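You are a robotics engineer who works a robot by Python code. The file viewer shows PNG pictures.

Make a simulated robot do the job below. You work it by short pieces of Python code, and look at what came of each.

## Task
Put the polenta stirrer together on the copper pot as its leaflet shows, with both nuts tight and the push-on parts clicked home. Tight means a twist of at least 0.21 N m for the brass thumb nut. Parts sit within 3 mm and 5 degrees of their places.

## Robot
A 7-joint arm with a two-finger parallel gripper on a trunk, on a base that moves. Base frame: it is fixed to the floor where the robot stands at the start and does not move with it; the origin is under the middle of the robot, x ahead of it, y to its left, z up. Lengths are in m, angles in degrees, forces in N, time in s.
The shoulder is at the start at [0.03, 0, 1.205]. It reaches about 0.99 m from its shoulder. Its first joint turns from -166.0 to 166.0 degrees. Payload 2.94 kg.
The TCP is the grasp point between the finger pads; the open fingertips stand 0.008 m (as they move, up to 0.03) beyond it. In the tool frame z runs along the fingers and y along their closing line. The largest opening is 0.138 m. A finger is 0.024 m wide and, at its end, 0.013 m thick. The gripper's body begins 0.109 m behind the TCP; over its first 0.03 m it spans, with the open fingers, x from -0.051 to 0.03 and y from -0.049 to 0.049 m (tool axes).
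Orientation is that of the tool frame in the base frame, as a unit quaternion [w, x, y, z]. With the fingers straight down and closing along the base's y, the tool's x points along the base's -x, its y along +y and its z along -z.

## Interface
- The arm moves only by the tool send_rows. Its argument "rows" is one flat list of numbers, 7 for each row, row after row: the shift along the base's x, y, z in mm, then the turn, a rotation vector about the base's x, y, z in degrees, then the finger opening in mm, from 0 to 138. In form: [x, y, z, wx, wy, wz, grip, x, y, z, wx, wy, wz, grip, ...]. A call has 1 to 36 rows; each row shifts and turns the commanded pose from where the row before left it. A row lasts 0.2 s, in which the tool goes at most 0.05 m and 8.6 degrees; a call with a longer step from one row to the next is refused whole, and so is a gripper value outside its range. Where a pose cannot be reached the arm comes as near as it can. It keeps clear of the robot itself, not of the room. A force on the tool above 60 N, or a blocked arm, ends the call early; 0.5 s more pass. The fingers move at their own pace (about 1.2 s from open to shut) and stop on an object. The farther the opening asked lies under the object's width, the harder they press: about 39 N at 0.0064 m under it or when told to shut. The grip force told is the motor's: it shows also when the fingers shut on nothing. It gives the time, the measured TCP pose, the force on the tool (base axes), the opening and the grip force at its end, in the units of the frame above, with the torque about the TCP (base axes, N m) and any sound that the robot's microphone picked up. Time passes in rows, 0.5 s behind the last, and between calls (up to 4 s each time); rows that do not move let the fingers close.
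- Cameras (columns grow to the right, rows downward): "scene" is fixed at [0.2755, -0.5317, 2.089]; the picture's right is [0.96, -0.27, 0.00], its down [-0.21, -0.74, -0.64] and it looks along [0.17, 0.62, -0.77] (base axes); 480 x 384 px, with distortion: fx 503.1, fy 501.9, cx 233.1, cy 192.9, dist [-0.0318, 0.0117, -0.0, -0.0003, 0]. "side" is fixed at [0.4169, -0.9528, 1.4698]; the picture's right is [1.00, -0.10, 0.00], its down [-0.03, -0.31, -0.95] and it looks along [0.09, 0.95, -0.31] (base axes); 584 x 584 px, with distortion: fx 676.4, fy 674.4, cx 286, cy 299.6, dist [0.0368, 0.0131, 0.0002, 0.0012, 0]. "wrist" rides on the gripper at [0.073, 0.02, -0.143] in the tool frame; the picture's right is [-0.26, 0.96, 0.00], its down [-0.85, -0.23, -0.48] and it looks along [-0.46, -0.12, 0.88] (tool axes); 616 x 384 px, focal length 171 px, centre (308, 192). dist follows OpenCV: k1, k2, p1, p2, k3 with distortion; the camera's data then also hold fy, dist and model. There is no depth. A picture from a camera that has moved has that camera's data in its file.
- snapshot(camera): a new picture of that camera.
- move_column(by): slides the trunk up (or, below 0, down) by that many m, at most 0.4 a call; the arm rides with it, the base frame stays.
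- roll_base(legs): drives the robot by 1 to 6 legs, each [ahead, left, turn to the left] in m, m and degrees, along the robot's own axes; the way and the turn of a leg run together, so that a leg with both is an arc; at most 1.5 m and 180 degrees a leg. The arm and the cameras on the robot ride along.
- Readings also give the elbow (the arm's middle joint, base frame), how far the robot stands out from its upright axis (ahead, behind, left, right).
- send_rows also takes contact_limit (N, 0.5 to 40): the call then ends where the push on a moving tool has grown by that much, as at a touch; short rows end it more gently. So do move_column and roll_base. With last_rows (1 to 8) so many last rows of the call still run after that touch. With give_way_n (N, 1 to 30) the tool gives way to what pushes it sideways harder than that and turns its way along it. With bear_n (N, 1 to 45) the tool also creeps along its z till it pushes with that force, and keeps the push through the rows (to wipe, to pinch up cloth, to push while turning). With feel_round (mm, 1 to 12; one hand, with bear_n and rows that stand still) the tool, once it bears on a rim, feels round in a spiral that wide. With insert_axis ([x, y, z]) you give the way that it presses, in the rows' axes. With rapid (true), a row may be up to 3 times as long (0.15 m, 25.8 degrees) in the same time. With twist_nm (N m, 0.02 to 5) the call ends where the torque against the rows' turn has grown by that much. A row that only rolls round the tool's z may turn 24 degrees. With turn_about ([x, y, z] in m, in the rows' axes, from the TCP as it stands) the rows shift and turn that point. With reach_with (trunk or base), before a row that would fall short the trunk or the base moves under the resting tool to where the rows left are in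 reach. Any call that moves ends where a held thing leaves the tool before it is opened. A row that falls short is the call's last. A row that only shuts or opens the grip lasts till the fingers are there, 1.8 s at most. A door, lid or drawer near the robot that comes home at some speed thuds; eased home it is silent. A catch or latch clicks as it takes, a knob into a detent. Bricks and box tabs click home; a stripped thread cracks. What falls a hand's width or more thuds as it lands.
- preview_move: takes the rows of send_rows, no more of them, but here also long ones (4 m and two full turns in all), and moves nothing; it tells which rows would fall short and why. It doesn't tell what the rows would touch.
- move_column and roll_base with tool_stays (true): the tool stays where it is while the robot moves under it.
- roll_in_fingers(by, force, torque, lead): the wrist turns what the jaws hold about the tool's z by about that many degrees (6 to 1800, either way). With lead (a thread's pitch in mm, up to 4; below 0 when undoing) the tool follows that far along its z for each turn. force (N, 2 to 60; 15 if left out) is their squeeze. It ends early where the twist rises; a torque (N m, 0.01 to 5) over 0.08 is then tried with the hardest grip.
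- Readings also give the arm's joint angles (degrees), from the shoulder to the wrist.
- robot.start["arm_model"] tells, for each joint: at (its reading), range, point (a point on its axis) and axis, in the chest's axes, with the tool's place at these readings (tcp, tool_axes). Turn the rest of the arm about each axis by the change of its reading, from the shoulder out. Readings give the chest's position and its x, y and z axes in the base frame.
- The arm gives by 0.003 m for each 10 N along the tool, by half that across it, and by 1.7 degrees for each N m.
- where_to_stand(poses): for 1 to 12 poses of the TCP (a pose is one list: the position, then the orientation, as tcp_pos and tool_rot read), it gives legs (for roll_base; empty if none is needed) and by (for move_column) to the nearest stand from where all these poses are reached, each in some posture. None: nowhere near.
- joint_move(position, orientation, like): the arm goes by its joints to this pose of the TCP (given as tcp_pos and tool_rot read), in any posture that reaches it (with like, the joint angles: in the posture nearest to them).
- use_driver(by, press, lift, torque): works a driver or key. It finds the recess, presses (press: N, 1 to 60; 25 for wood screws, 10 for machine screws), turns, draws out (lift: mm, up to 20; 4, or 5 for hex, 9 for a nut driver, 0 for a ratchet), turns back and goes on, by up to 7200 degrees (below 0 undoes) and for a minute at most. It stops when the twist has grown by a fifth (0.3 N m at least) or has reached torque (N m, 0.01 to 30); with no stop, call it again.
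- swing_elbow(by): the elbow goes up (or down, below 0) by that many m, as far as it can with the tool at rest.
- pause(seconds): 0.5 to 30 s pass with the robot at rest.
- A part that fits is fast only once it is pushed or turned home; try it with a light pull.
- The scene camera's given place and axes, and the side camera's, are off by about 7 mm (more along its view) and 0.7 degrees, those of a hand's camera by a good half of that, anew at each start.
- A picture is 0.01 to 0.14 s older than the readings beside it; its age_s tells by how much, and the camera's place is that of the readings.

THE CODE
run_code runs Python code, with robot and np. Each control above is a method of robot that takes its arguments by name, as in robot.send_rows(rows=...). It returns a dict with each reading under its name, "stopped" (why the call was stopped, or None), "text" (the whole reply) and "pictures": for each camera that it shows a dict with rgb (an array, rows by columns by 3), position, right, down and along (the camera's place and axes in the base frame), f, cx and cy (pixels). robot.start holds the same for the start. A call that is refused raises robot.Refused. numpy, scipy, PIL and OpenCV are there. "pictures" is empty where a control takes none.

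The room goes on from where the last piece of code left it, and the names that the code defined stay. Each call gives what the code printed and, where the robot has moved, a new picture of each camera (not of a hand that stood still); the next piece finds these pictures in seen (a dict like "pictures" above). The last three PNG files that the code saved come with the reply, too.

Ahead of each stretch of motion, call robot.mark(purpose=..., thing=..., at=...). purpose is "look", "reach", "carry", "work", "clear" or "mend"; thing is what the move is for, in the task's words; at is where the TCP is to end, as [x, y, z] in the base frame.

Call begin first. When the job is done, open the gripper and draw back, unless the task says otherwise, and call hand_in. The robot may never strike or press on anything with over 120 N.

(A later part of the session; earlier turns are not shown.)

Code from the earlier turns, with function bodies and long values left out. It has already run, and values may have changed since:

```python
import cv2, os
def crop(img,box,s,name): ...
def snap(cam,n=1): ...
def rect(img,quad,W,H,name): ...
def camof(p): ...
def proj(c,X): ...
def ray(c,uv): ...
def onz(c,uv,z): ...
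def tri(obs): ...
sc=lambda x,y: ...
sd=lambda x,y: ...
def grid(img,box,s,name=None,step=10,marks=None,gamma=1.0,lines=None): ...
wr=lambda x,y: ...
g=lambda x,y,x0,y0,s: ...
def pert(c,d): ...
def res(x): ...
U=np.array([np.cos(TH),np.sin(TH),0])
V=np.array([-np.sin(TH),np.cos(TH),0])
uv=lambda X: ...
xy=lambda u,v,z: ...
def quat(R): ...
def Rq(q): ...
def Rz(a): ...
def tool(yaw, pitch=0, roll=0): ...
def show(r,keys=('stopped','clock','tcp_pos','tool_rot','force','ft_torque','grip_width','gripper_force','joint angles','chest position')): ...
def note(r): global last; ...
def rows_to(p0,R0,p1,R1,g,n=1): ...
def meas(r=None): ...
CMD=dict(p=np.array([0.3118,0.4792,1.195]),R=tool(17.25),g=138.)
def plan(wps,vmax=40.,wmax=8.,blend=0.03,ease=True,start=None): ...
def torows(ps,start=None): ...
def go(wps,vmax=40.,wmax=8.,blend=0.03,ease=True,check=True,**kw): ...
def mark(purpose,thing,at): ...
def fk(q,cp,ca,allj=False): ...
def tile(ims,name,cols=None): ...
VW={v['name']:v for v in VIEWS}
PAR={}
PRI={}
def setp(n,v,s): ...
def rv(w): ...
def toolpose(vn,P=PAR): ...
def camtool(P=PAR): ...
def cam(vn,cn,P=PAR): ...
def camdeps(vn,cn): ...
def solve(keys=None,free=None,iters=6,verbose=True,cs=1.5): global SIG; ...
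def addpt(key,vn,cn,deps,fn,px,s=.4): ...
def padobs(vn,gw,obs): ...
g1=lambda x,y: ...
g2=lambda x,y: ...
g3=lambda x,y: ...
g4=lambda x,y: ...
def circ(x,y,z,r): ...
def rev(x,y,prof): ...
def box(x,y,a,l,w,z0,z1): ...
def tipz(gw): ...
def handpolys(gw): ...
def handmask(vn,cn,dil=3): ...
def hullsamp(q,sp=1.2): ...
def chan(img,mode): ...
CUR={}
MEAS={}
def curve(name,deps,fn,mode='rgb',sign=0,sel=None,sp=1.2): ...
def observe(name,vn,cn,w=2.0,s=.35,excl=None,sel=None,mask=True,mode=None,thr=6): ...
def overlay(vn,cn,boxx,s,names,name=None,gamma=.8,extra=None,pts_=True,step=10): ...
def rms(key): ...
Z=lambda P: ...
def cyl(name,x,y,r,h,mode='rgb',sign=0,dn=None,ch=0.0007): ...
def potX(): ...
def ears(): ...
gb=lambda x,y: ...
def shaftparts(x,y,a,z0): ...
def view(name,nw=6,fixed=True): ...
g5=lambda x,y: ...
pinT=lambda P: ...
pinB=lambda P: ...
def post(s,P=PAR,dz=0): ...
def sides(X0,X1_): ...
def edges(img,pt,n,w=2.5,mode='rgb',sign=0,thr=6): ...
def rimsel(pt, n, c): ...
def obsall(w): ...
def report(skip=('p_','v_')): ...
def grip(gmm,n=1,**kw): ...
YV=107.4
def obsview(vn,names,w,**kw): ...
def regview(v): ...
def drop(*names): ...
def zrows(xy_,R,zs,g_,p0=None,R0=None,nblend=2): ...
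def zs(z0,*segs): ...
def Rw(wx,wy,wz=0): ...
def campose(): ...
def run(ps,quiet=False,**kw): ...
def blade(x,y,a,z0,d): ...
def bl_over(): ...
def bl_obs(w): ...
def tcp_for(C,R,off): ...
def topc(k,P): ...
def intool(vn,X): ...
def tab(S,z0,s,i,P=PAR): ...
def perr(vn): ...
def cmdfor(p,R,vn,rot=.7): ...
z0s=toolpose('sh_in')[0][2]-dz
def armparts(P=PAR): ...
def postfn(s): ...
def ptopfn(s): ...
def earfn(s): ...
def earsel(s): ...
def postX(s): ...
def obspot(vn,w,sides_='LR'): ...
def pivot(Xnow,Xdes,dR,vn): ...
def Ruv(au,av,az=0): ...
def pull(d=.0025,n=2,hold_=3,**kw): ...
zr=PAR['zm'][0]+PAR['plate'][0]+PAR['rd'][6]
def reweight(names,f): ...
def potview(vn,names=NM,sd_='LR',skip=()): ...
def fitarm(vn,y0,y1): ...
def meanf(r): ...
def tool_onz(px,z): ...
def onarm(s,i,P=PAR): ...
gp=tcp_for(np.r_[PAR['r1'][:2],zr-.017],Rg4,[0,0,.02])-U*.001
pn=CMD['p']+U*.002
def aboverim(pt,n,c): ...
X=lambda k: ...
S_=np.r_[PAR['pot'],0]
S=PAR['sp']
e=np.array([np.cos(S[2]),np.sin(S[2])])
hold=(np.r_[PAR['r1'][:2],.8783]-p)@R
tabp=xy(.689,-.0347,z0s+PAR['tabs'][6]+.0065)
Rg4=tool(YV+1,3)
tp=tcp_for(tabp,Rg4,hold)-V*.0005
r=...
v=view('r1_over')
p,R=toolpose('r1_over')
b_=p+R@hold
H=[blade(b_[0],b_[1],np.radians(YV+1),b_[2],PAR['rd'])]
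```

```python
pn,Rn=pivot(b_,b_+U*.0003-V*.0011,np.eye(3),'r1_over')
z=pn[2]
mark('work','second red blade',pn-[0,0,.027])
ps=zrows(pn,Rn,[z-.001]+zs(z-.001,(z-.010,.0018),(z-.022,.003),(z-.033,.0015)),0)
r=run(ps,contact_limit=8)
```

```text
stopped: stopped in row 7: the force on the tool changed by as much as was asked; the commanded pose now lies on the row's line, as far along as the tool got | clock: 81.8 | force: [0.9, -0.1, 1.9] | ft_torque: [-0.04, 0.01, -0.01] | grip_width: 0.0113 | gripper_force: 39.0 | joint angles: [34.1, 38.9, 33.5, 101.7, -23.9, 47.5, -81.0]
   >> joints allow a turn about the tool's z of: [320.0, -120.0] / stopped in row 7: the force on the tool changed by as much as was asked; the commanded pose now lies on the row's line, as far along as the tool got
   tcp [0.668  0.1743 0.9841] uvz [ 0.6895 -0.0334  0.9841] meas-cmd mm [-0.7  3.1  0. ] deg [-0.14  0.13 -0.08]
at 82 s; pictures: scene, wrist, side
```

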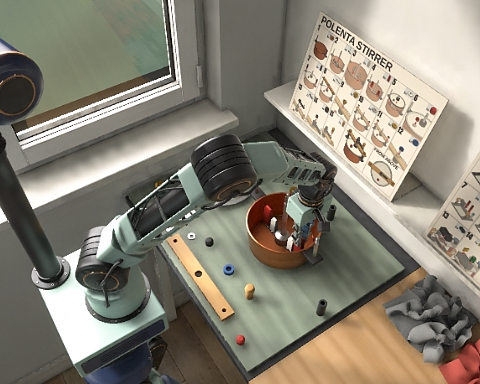

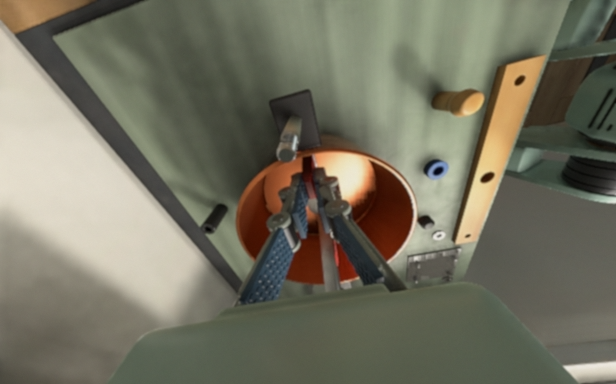

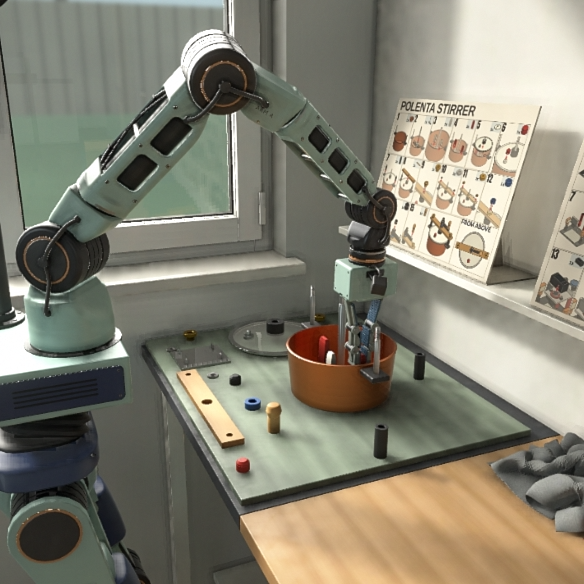

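```python
v=view('r1_top')
potview('r1_top',['rimtop','bridge','brhL','brhC','brhR','slv1','blue'],'R')
p,R=toolpose('r1_top'); b_=p+R@hold; print('blade foot',uv(b_))
drop('mw1','mw2','mr2','mrod')
for w in (2,1.3):
    for cn in('side','scene'):
        observe('mw2','r1_top',cn,w,sel=aboverim,mask=False); observe('mr2','r1_top',cn,w,sel=aboverim,excl=[X('mw2')],thr=3,mask=False)
    solve(free=['sp'],verbose=False)
S=PAR['sp']; e=np.array([np.cos(S[2]),np.sin(S[2])]); print(np.degrees(S[2]),SIG['sp'],uv(np.r_[S[:2],S[3]]),'right outer',uv(np.r_[S[:2]-e*.07,0]),'left outer',uv(np.r_[S[:2]+e*.07,0]))
H=[blade(b_[0],b_[1],np.radians(YV+1),b_[2],PAR['rd'])]
tile([overlay('r1_top','wrist',(283,128,333,208),14,[],extra=armparts()+H,step=5),grid(v['wrist']['mean'],(283,128,333,208),14,gamma=.7,step=5)],'b.png')
tile([grid(VW['r1_over']['side']['mean'],(310,325,360,370),14,gamma=.7,step=5),grid(v['side']['mean'],(310,325,360,370),14,gamma=.7,step=5)],'a.png')
```

```text
view r1_top cam-derived tcp [0.668  0.1743 0.9841] minus cmd mm [-0.7  3.1  0. ] deg [-0.14  0.13 -0.08]
view corr [-0.0002  0.0003 -0.0006  0.0004 -0.0016 -0.0002] tool [ 0.6894 -0.0351  0.9839]
blade foot [ 0.6892 -0.0349  0.9078]
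108.52133264887084 [0.0003 0.0005 0.0056 0.0004] [0.6874 0.0355 0.8784] right outer [ 0.6888 -0.0345  0.    ] left outer [0.686  0.1055 0.    ]
at 82 s; pictures: b.png, a.png
```

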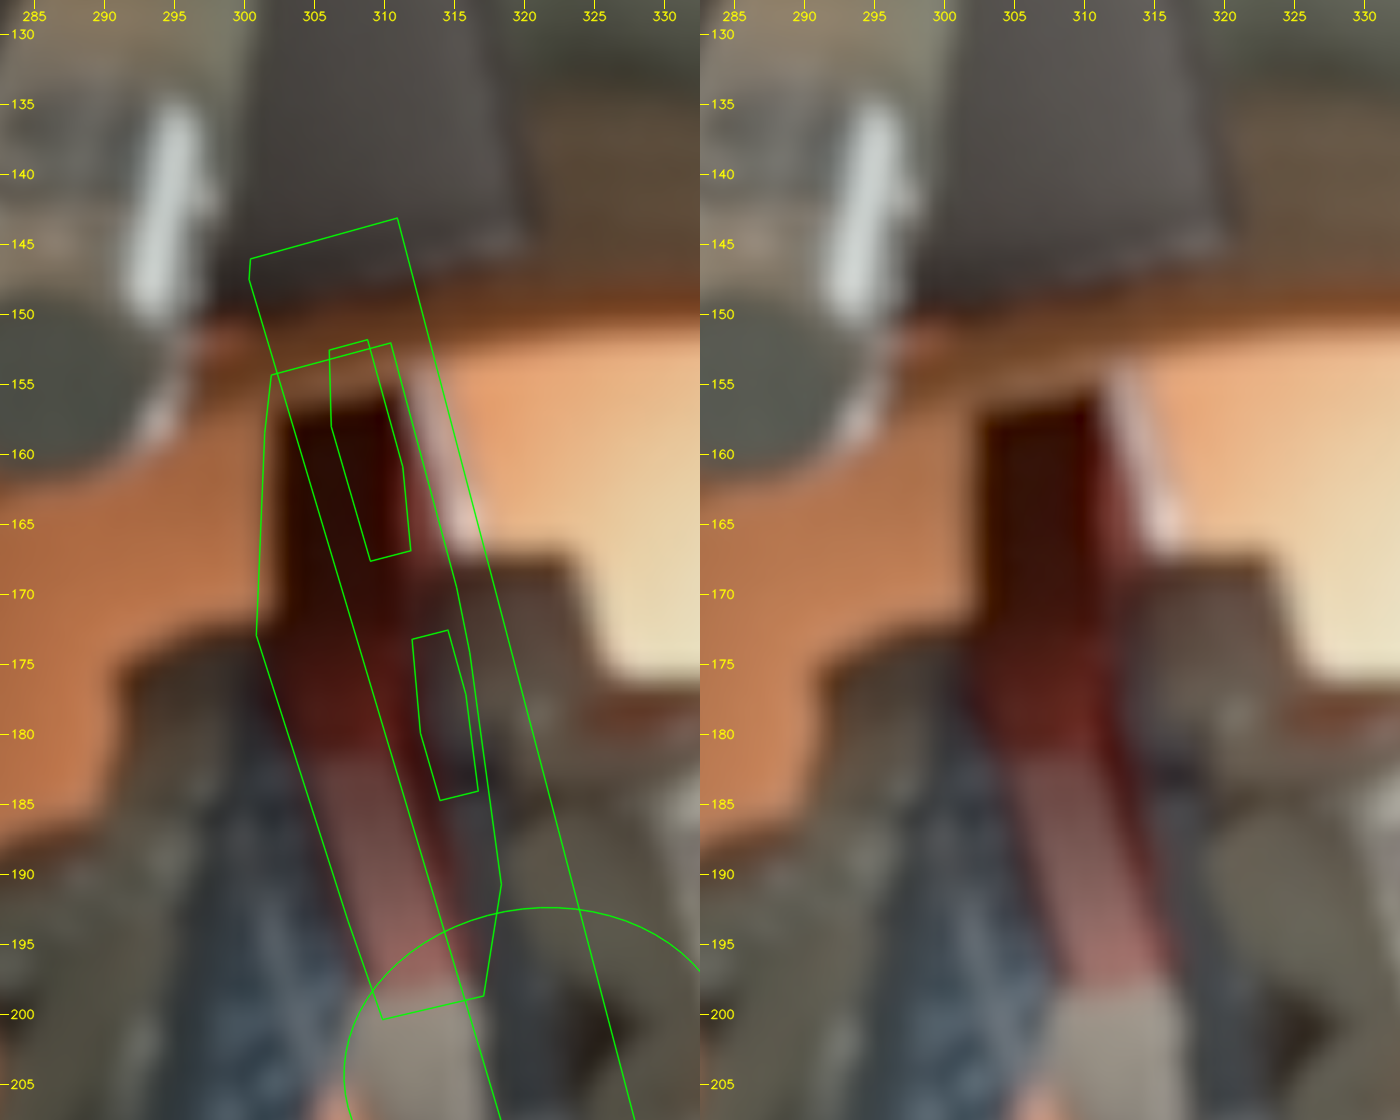

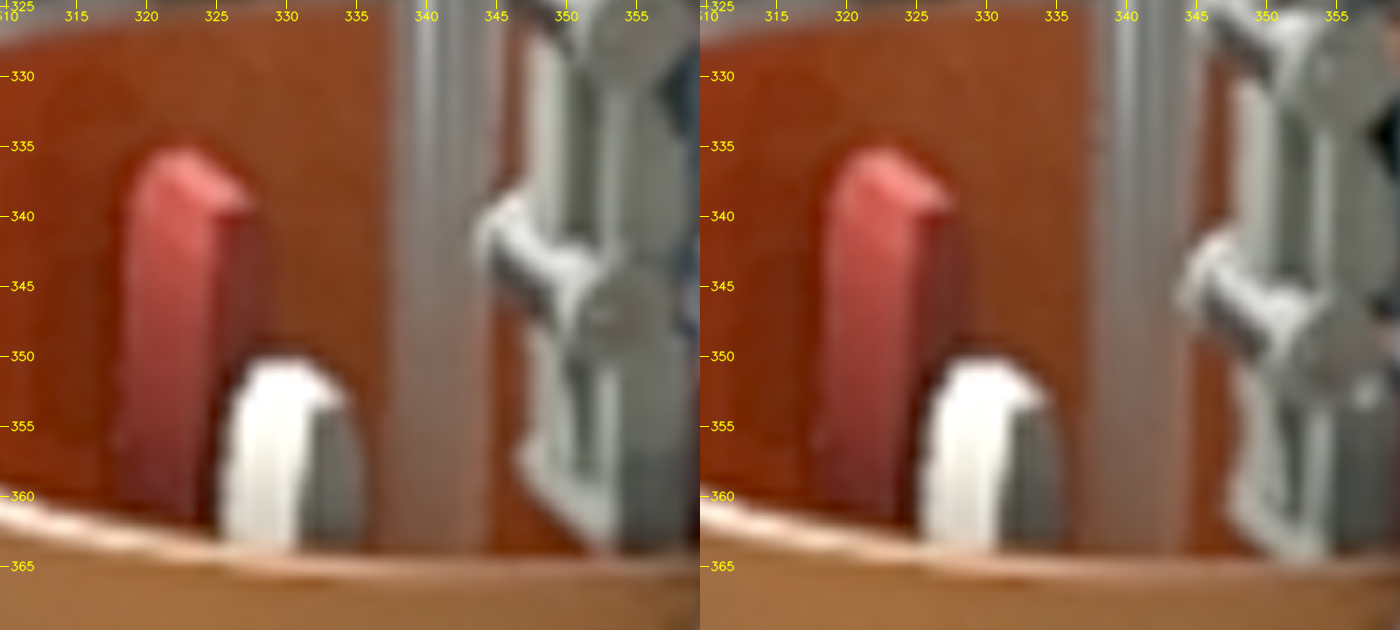

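```python
pn=CMD['p']-U*.0011; z=pn[2]
ps=zrows(pn,CMD['R'].copy(),[z+.0012,z+.0012]+zs(z+.0012,(z-.005,.0016),(z-.016,.003),(z-.027,.0015)),0)
r=run(ps,contact_limit=8)
```

```text
stopped: stopped in row 17: the force on the tool changed by as much as was asked; the commanded pose now lies on the row's line, as far along as the tool got | clock: 85.8 | force: [-0.5, -0.9, 0.4] | ft_torque: [-0.03, -0.11, -0.04] | grip_width: 0.0113 | gripper_force: 38.4 | joint angles: [33.3, 40.9, 32.1, 102.4, -25.3, 44.7, -80.3]
   >> joints allow a turn about the tool's z of: [320.0, -120.0] / heard: snap / stopped in row 17: the force on the tool changed by as much as was asked; the commanded pose now lies on the row's line, as far along as the tool got
   tcp [0.6682 0.172  0.9625] uvz [ 0.689  -0.0357  0.9625] meas-cmd mm [0.5 1.1 0. ] deg [-0.15 -0.12 -0.12]
at 86 s; pictures: scene, wrist, side
```

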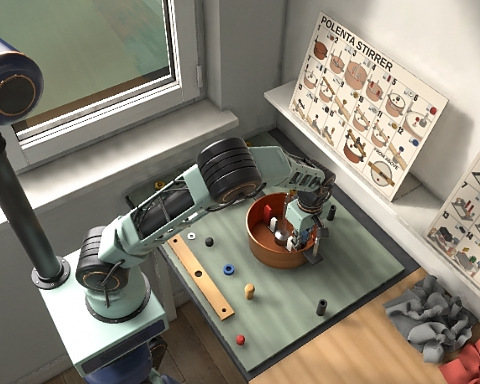

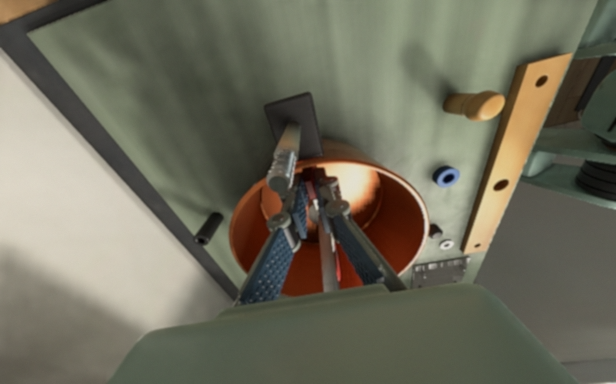

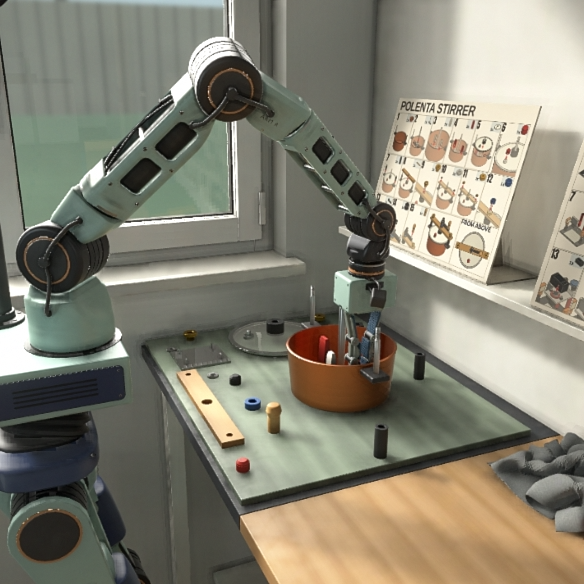

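```python
r=pull(.003); print(meanf(r))
setp('lid',[*PAR['p_lidhub'][:2]],.01); setp('lidd',[.019,.024,.048,.008,.106,.010],[.003,.005,.005,.002,.004,.004])  # hub r, hub bottom h, hub top h, hole r, rim r, rim h
def lidhub(x,y,z0,P=PAR): d=P['lidd']; return rev(x,y,[(d[0],z0+d[1]),(d[0],z0+d[2]-.0005),(d[0]-.0005,z0+d[2])])
def lidrim(x,y,z0,P=PAR): d=P['lidd']; return rev(x,y,[(d[4],z0+d[5]-.003),(d[4],z0+d[5])])
curve('lhub',['lid','lidd','zm'],lambda P:lidhub(*P['lid'],Z(P),P),'lum',1)
curve('lhole',['lid','lidd','zm'],lambda P:circ(*P['lid'],Z(P)+P['lidd'][2],P['lidd'][3]),'lum',1)
curve('lrim',['lid','lidd','zm'],lambda P:lidrim(*P['lid'],Z(P),P),'outer',sp=2.5)
for w in (3,2,1.3):
    for vn in('way1','way2','w1_pre','w1_up','r2_at','r1_at'):
        for k in('lhub','lhole','lrim'): observe(k,vn,'wrist',w,excl=ears()+[CUR[b]['fn'](PAR) for b in('r1','r2')] if k=='lrim' else None,s=.6 if k=='lrim' else .35,thr=4)
    for cn in('side','scene'):
        for k in('lhub','lhole'): observe(k,'start',cn,w,thr=4)
    solve(free=['lid','lidd'],verbose=False)
print(PAR['lid'],uv(np.r_[PAR['lid'],0]),PAR['lidd'],PAR['zm'])
for k in MEAS:
    if k[1] in('lhub','lhole','lrim'): print(k[1:],rms(k),end='; ')
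for k in('sillTop','sillBot','sillWall','shelfTop','leafBL','leafBR','nip'): print(k,uv(PAR['p_'+k]))
tile([overlay('r1_at','wrist',(60,95,300,275),5,['lhub','lhole','lrim']),overlay('r1_over','side',(220,305,320,365),12,['lhub','lhole','lrim'])],'a.png',1)
overlay('r2_at','wrist',(320,0,590,200),5,['lhub','lhole','lrim'],'b.png');
```

```text
stopped: None | clock: 86.9 | force: [-0.2, -0.3, -5.1] | ft_torque: [-0.25, -0.08, 0.01] | grip_width: 0.0113 | gripper_force: 38.8 | joint angles: [32.9, 40.7, 31.9, 102.2, -25.4, 45.2, -80.0]
   >> mean force: [0.02, -0.31, -4.15] / joints allow a turn about the tool's z of: [320.0, -120.0]
   tcp [0.667  0.1723 0.9635] uvz [ 0.688  -0.035   0.9635] meas-cmd mm [-0.6  1.5 -2. ] deg [-0.6   0.13 -0.04]
[ 0.02 -0.31 -4.15]
[0.5405 0.5143] [0.6695 0.3291 0.    ] [0.0208 0.0249 0.0488 0.0076 0.1063 0.0081] [0.8718]
('lhub', 'way1', 'wrist') (37, 0.28, 0.16); ('lhole', 'way1', 'wrist') (17, 0.22, 0.22); ('lrim', 'way1', 'wrist') (43, 0.7, -0.56); ('lhub', 'way2', 'wrist') (85, 0.26, -0.23); ('lhole', 'way2', 'wrist') (25, 0.24, -0.24); ('lrim', 'way2', 'wrist') (93, 0.37, 0.16); ('lhub', 'w1_pre', 'wrist') (101, 0.29, 0.13); ('lhole', 'w1_pre', 'wrist') (27, 0.44, 0.16); ('lrim', 'w1_pre', 'wrist') (103, 0.86, -0.37); ('lhub', 'w1_up', 'wrist') (100, 0.16, 0.13); ('lhole', 'w1_up', 'wrist') (26, 0.18, -0.06); ('lrim', 'w1_up', 'wrist') (112, 0.81, -0.18); ('lhub', 'r2_at', 'wrist') (182, 0.4, -0.05); ('lhole', 'r2_at', 'wrist') (50, 0.15, -0.0); ('lrim', 'r2_at', 'wrist') (93, 0.5, 0.29); ('lhub', 'r1_at', 'wrist') (104, 0.43, 0.04); ('lhole', 'r1_at', 'wrist') (30, 0.55, 0.21); ('lrim', 'r1_at', 'wrist') (105, 0.41, -0.15); ('lhub', 'start', 'side') (45, 0.11, 0.01); ('lhole', 'start', 'side') (12, 0.27, 0.01); ('lhub', 'start', 'scene')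 (38, 0.12, -0.06); ('lhole', 'start', 'scene') (12, 0.08, -0.02); sillTop [0.7844 0.4121 1.0263]
sillBot [0.7799 0.4016 1.0049]
sillWall [0.759  0.4709 1.0305]
shelfTop [0.8517 0.3708 1.1202]
leafBL [0.8681 0.2744 1.1247]
leafBR [ 0.8688 -0.1464  1.1236]
nip [0.6027 0.3297 0.9078]
at 87 s; pictures: scene, wrist, side, a.png, b.png
```

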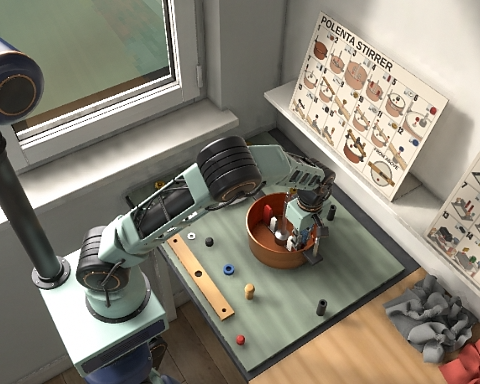

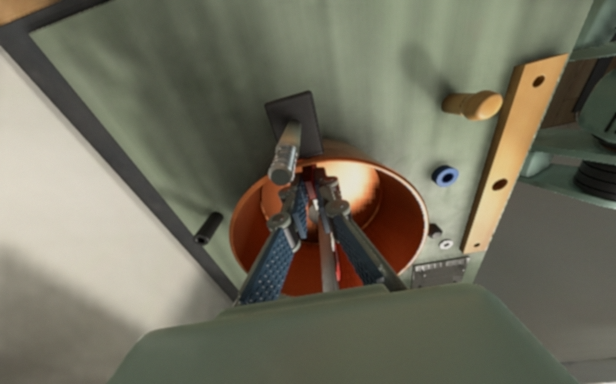

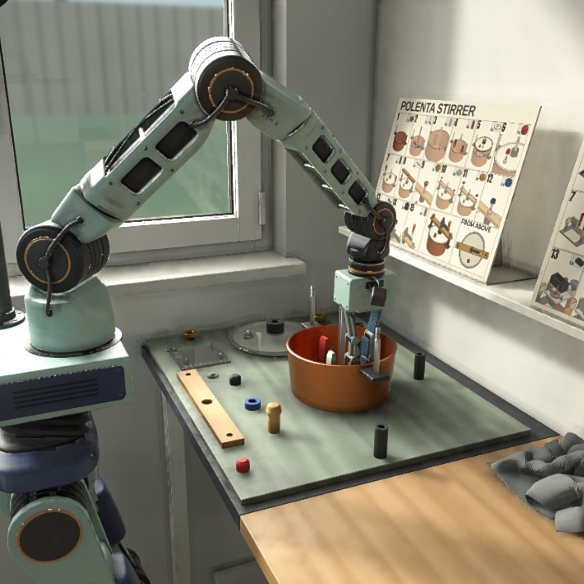

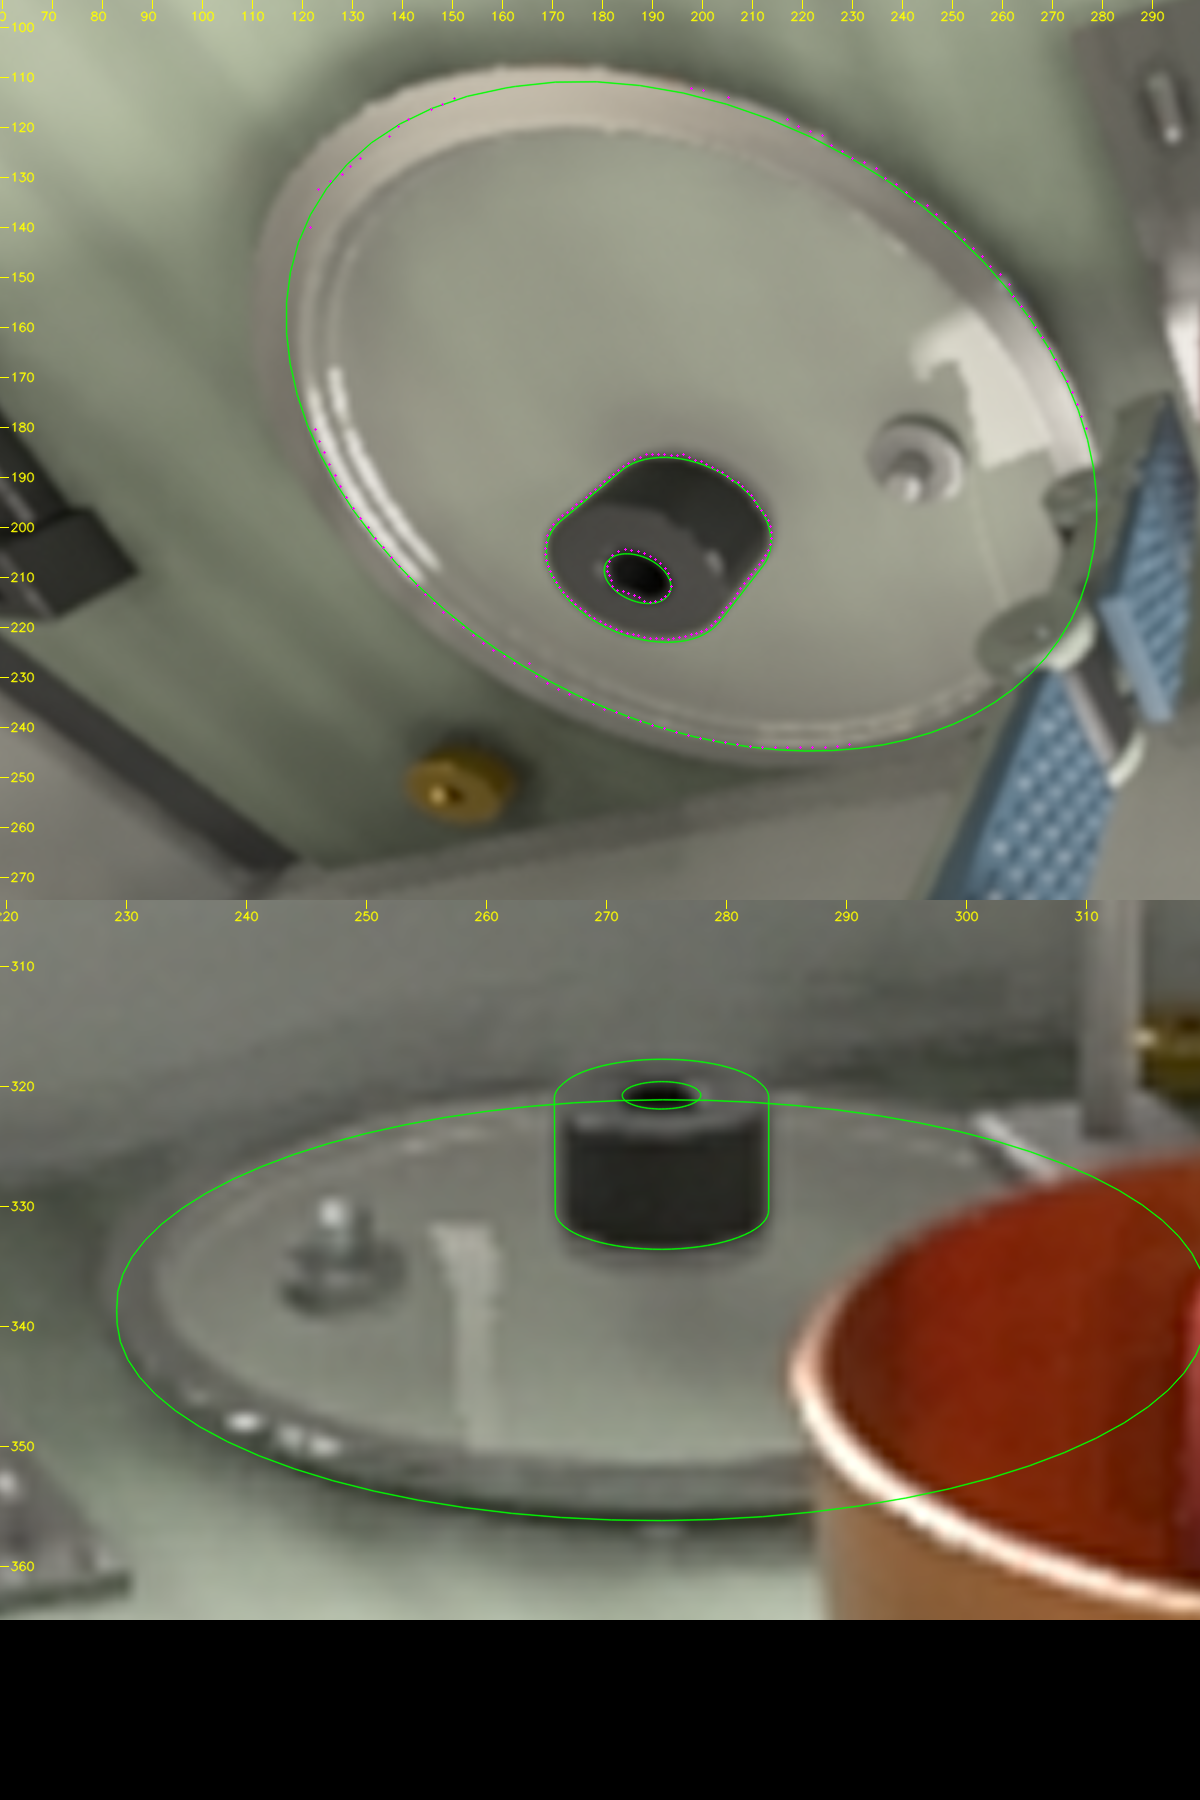

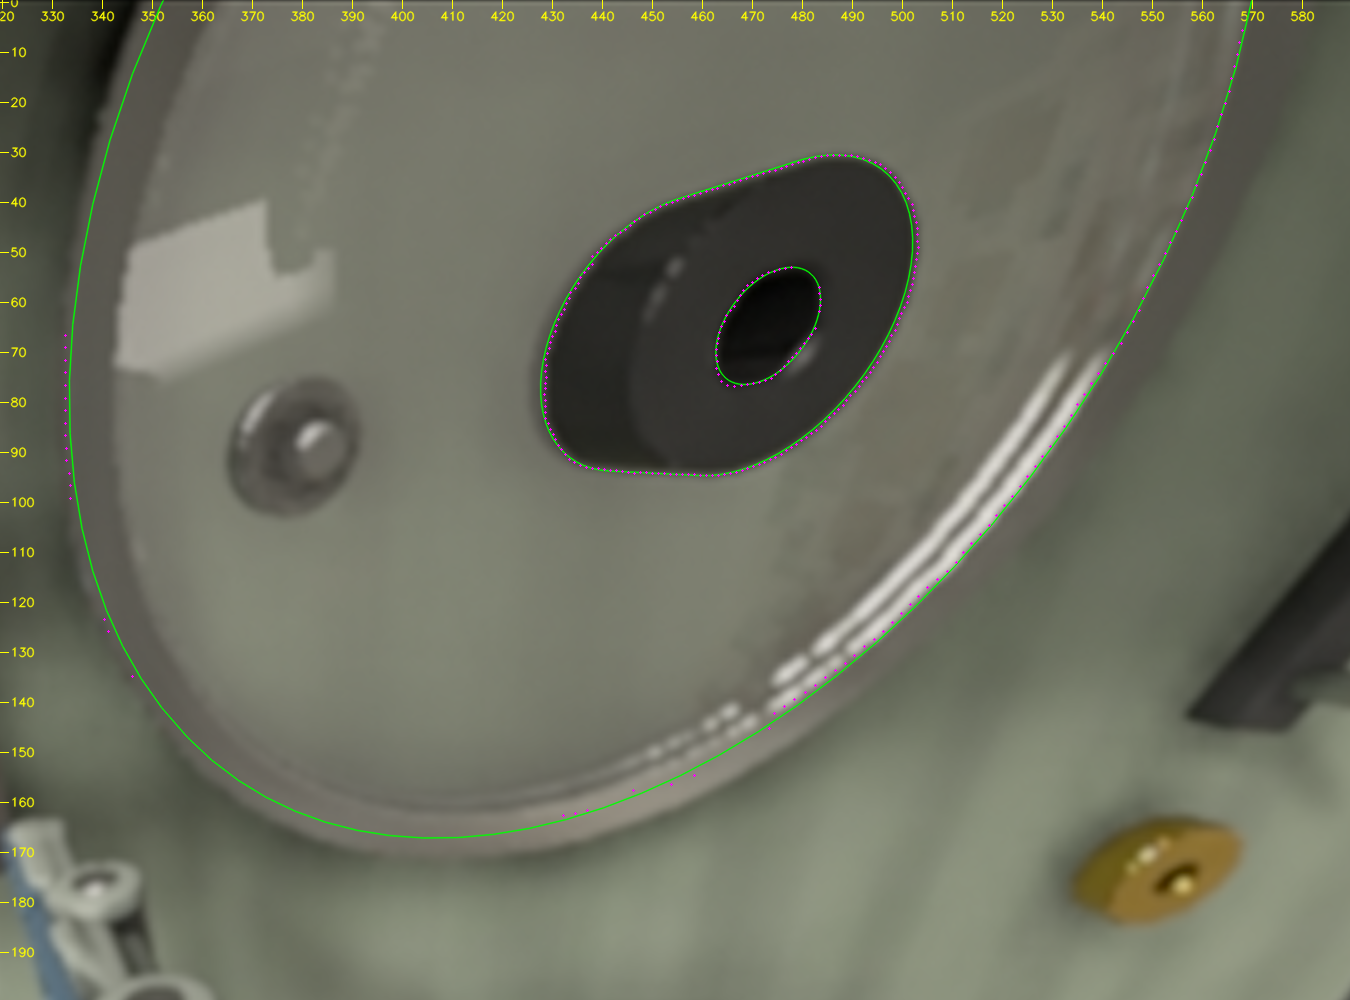

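```python
drop('lrim'); PAR['lidd'][4:]=[.110,.012]; PRI['lidd'][0][4:]=[.110,.012]; solve(free=['lid','lidd'],verbose=False)
p=CMD['p'].copy(); R=CMD['R'].copy()
zh=PAR['zm'][0]+PAR['lidd'][2]; gp=np.r_[PAR['lid'],zh-.019+.030]; print(uv(gp))
mark('clear','second red blade',p+[0,0,.15])
r=run([(p-[0,0,.0012],R,24.)])
mark('reach','glass lid',gp)
r=go([(p+[0,0,.10],R,24),(xy(.686,-.015,1.145),tool(YV),34),(xy(.68,.12,1.14),tool(YV),55),(gp+[0,0,.10],tool(YV),58),(gp,tool(YV),58)],blend=.04)
v=view('lid_at')
curve('lhubT',['lid','lidd','zm'],lambda P:circ(*P['lid'],Z(P)+P['lidd'][2],P['lidd'][0]-.0005),'lum',1)
for w in (2.5,1.3):
    for k in('lhub','lhole'): observe(k,'lid_at','wrist',w,thr=4)
    obspot('lid_at',w,'L'); solve(free=['v_lid_at'],verbose=False)
print(PAR['v_lid_at'],uv(toolpose('lid_at')[0]),'hub in tool',intool('lid_at',np.r_[PAR['lid'],zh]))
overlay('lid_at','wrist',(150,0,470,290),4.5,['lhub','lhole','earL','rimtop'],'a.png');
tile([grid(v['side']['mean'],(300,275,400,385),7,gamma=.8),grid(v['scene']['mean'],(240,170,330,275),8,gamma=.8)],'b.png')
```

```text
[0.6696 0.3291 0.9316]
stopped: None | clock: 87.6 | force: [0.3, -0.1, 1.2] | ft_torque: [0.01, 0.02, 0.0] | grip_width: 0.024 | gripper_force: 0.1 | joint angles: [33.3, 40.6, 32.2, 102.3, -25.1, 44.9, -80.3]
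   >> joints allow a turn about the tool's z of: [320.0, -120.0]
   tcp [0.6696 0.1734 0.9659] uvz [ 0.6908 -0.0348  0.9659] meas-cmd mm [1.9 2.5 1.6] deg [-0.12 -0.16 -0.13]
stopped: None | clock: 91.7 | force: [0.3, -0.3, -0.6] | ft_torque: [0.02, -0.03, -0.01] | grip_width: 0.0577 | gripper_force: 0.1 | joint angles: [-11.8, 51.9, 31.4, 87.4, -32.3, 50.2, -35.6]
   >> joints allow a turn about the tool's z of: [270.0, -150.0]
   tcp [0.5415 0.5156 0.9313] uvz [0.6709 0.3301 0.9313] meas-cmd mm [ 1.   1.3 -0.3] deg [-0.17  0.03 -0.04]
view lid_at cam-derived tcp [0.5415 0.5156 0.9313] minus cmd mm [ 1.   1.3 -0.3] deg [-0.17  0.03 -0.04]
[-0.0005  0.0005  0.0002 -0.0005 -0.     -0.0014] [0.6704 0.3301 0.9299] hub in tool [0.001  0.0007 0.0093]
at 92 s; pictures: scene, wrist, side, a.png, b.png
```

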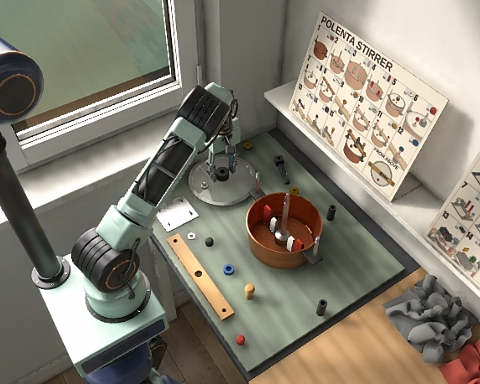

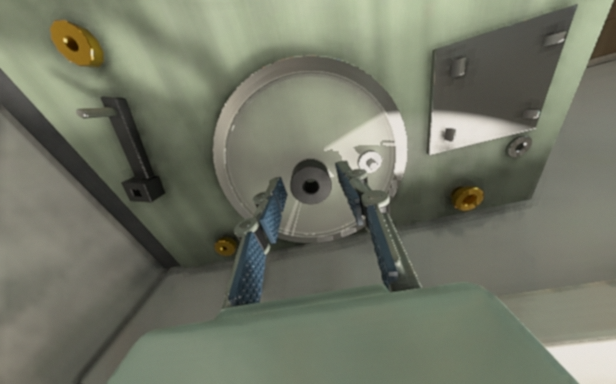

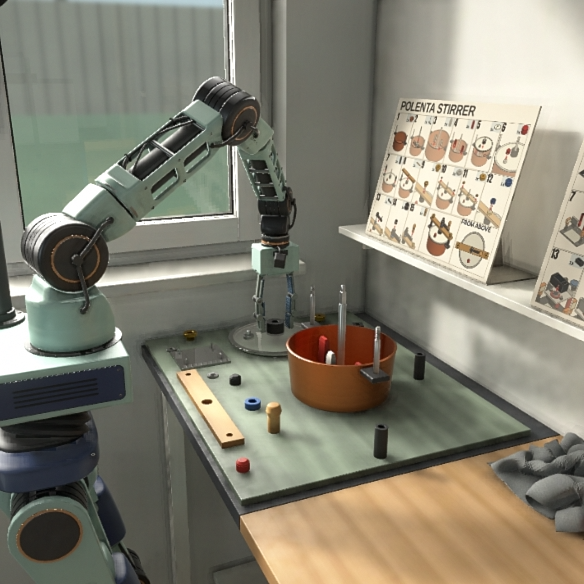

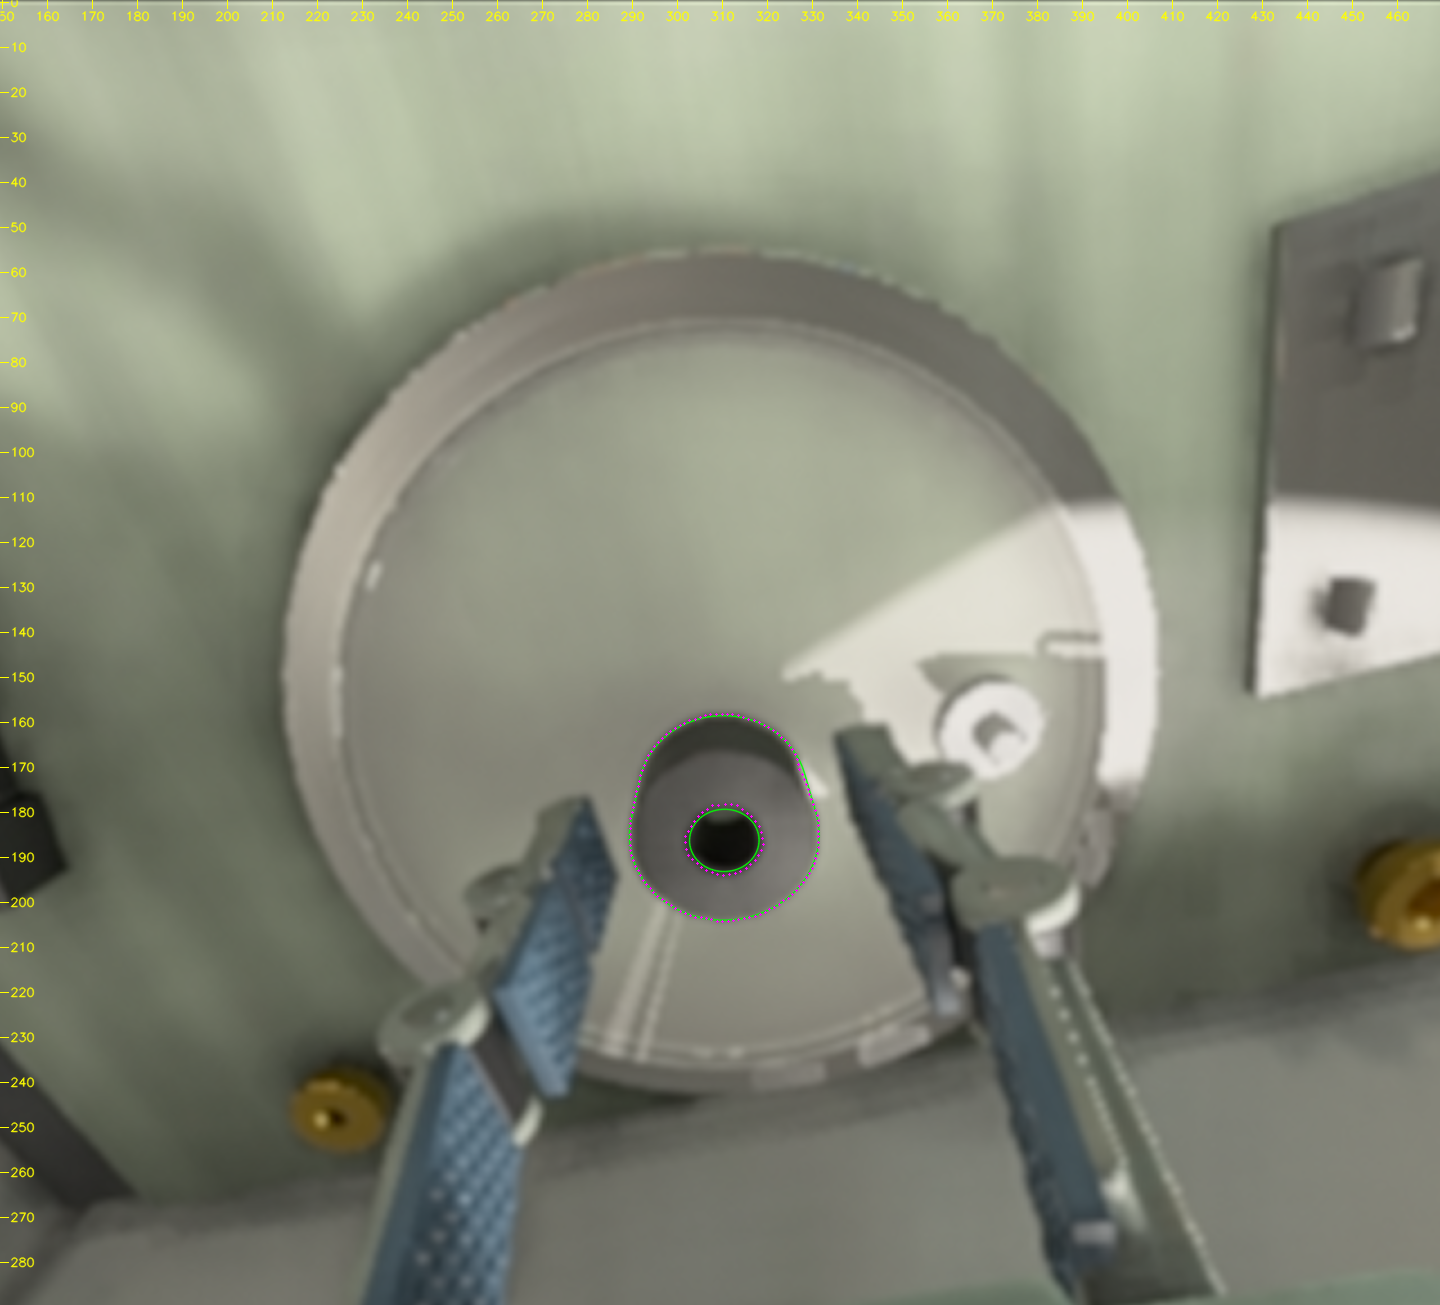

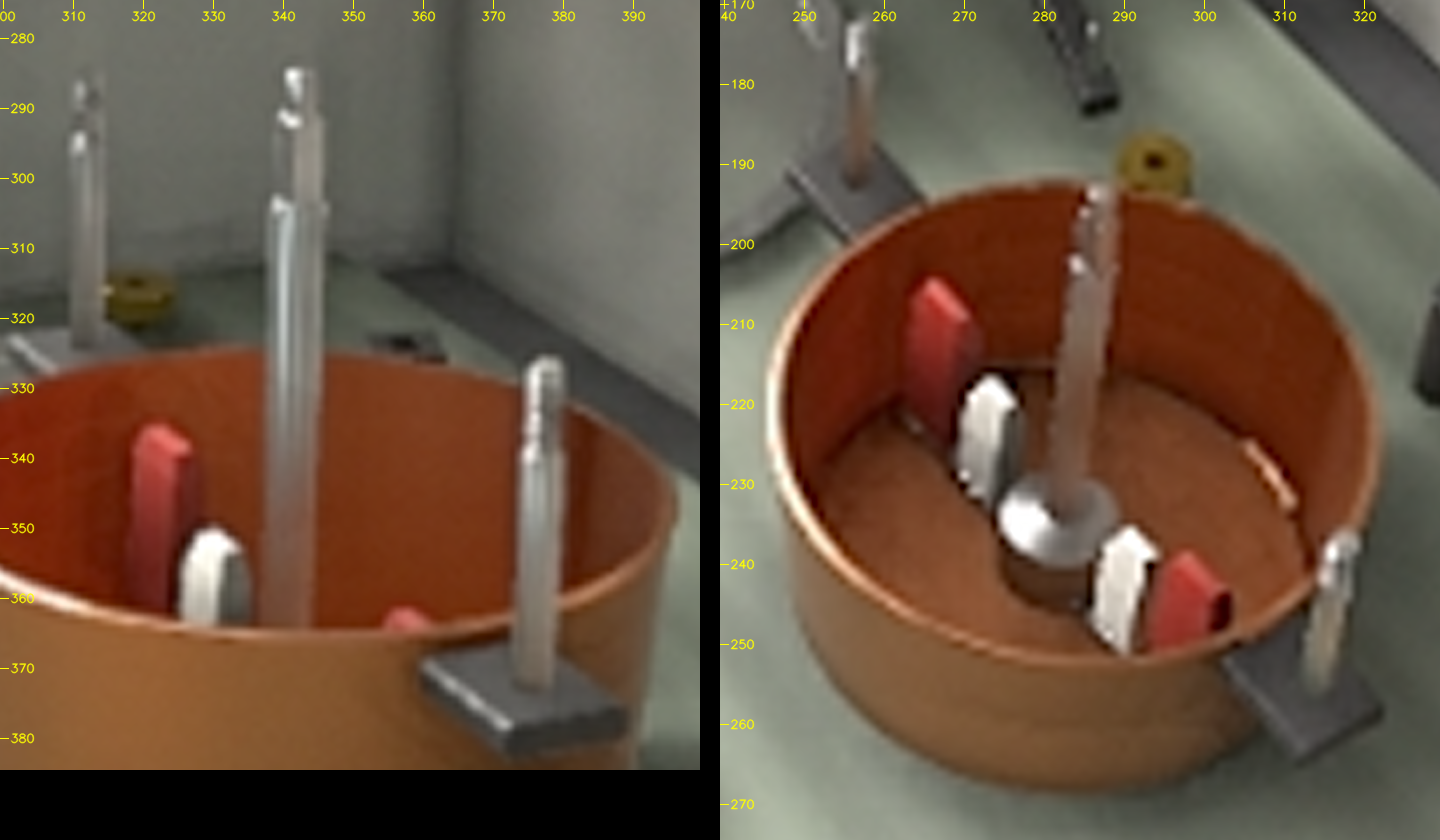

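```python
pn=CMD['p']-U*.0007-V*.0008
r=run([(pn,CMD['R'].copy(),48.),(pn,CMD['R'].copy(),0.)])
assert 0.036<r['grip_width']<0.045
v=view('lid_grip',nw=4,fixed=False)
pc=np.r_[PAR['pot'],0]
mark('carry','glass lid',pc+[0,0,1.025])
r=go([(pn+[0,0,.03],None,0),(xy(.565,.278,1.015),None,0),(xy(.565,.262,1.168),None,0),(pc+[0,0,1.168],None,0),(pc+[0,0,1.139],None,0)],vmax=36,blend=.035)
v=view('lid_over')
tile([grid(v['wrist']['mean'],(190,20,430,260),4,gamma=.8),grid(v['side']['mean'],(280,210,410,340),7.4,gamma=.8)],'a.png')
```

```text
stopped: None | clock: 92.7 | force: [-1.1, 0.5, 0.8] | ft_torque: [-0.14, 0.39, 0.07] | grip_width: 0.042 | gripper_force: 38.6 | joint angles: [-11.7, 51.6, 31.3, 87.9, -32.3, 49.9, -35.5]
   >> joints allow a turn about the tool's z of: [270.0, -150.0]
   tcp [0.5406 0.514  0.9304] uvz [0.6695 0.3288 0.9304] meas-cmd mm [ 0.4  0.6 -1.2] deg [-0.34 -0.01  0.02]
view lid_grip cam-derived tcp [0.5406 0.514  0.9304] minus cmd mm [ 0.4  0.6 -1.2] deg [-0.34 -0.01  0.02]
stopped: None | clock: 97.0 | force: [-0.3, -0.4, -4.3] | ft_torque: [0.0, -0.01, 0.02] | grip_width: 0.042 | gripper_force: 38.5 | joint angles: [27.8, 24.5, 37.7, 94.6, -16.2, 66.5, -76.2]
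   >> joints allow a turn about the tool's z of: [270.0, -130.0]
   tcp [0.6459 0.2409 1.1407] uvz [0.6884 0.0367 1.1407] meas-cmd mm [0.6 1.5 1.7] deg [-0.3  -0.05 -0.03]
view lid_over cam-derived tcp [0.6459 0.2409 1.1407] minus cmd mm [0.6 1.5 1.7] deg [-0.3  -0.05 -0.03]
at 97 s; pictures: scene, wrist, side, a.png
```

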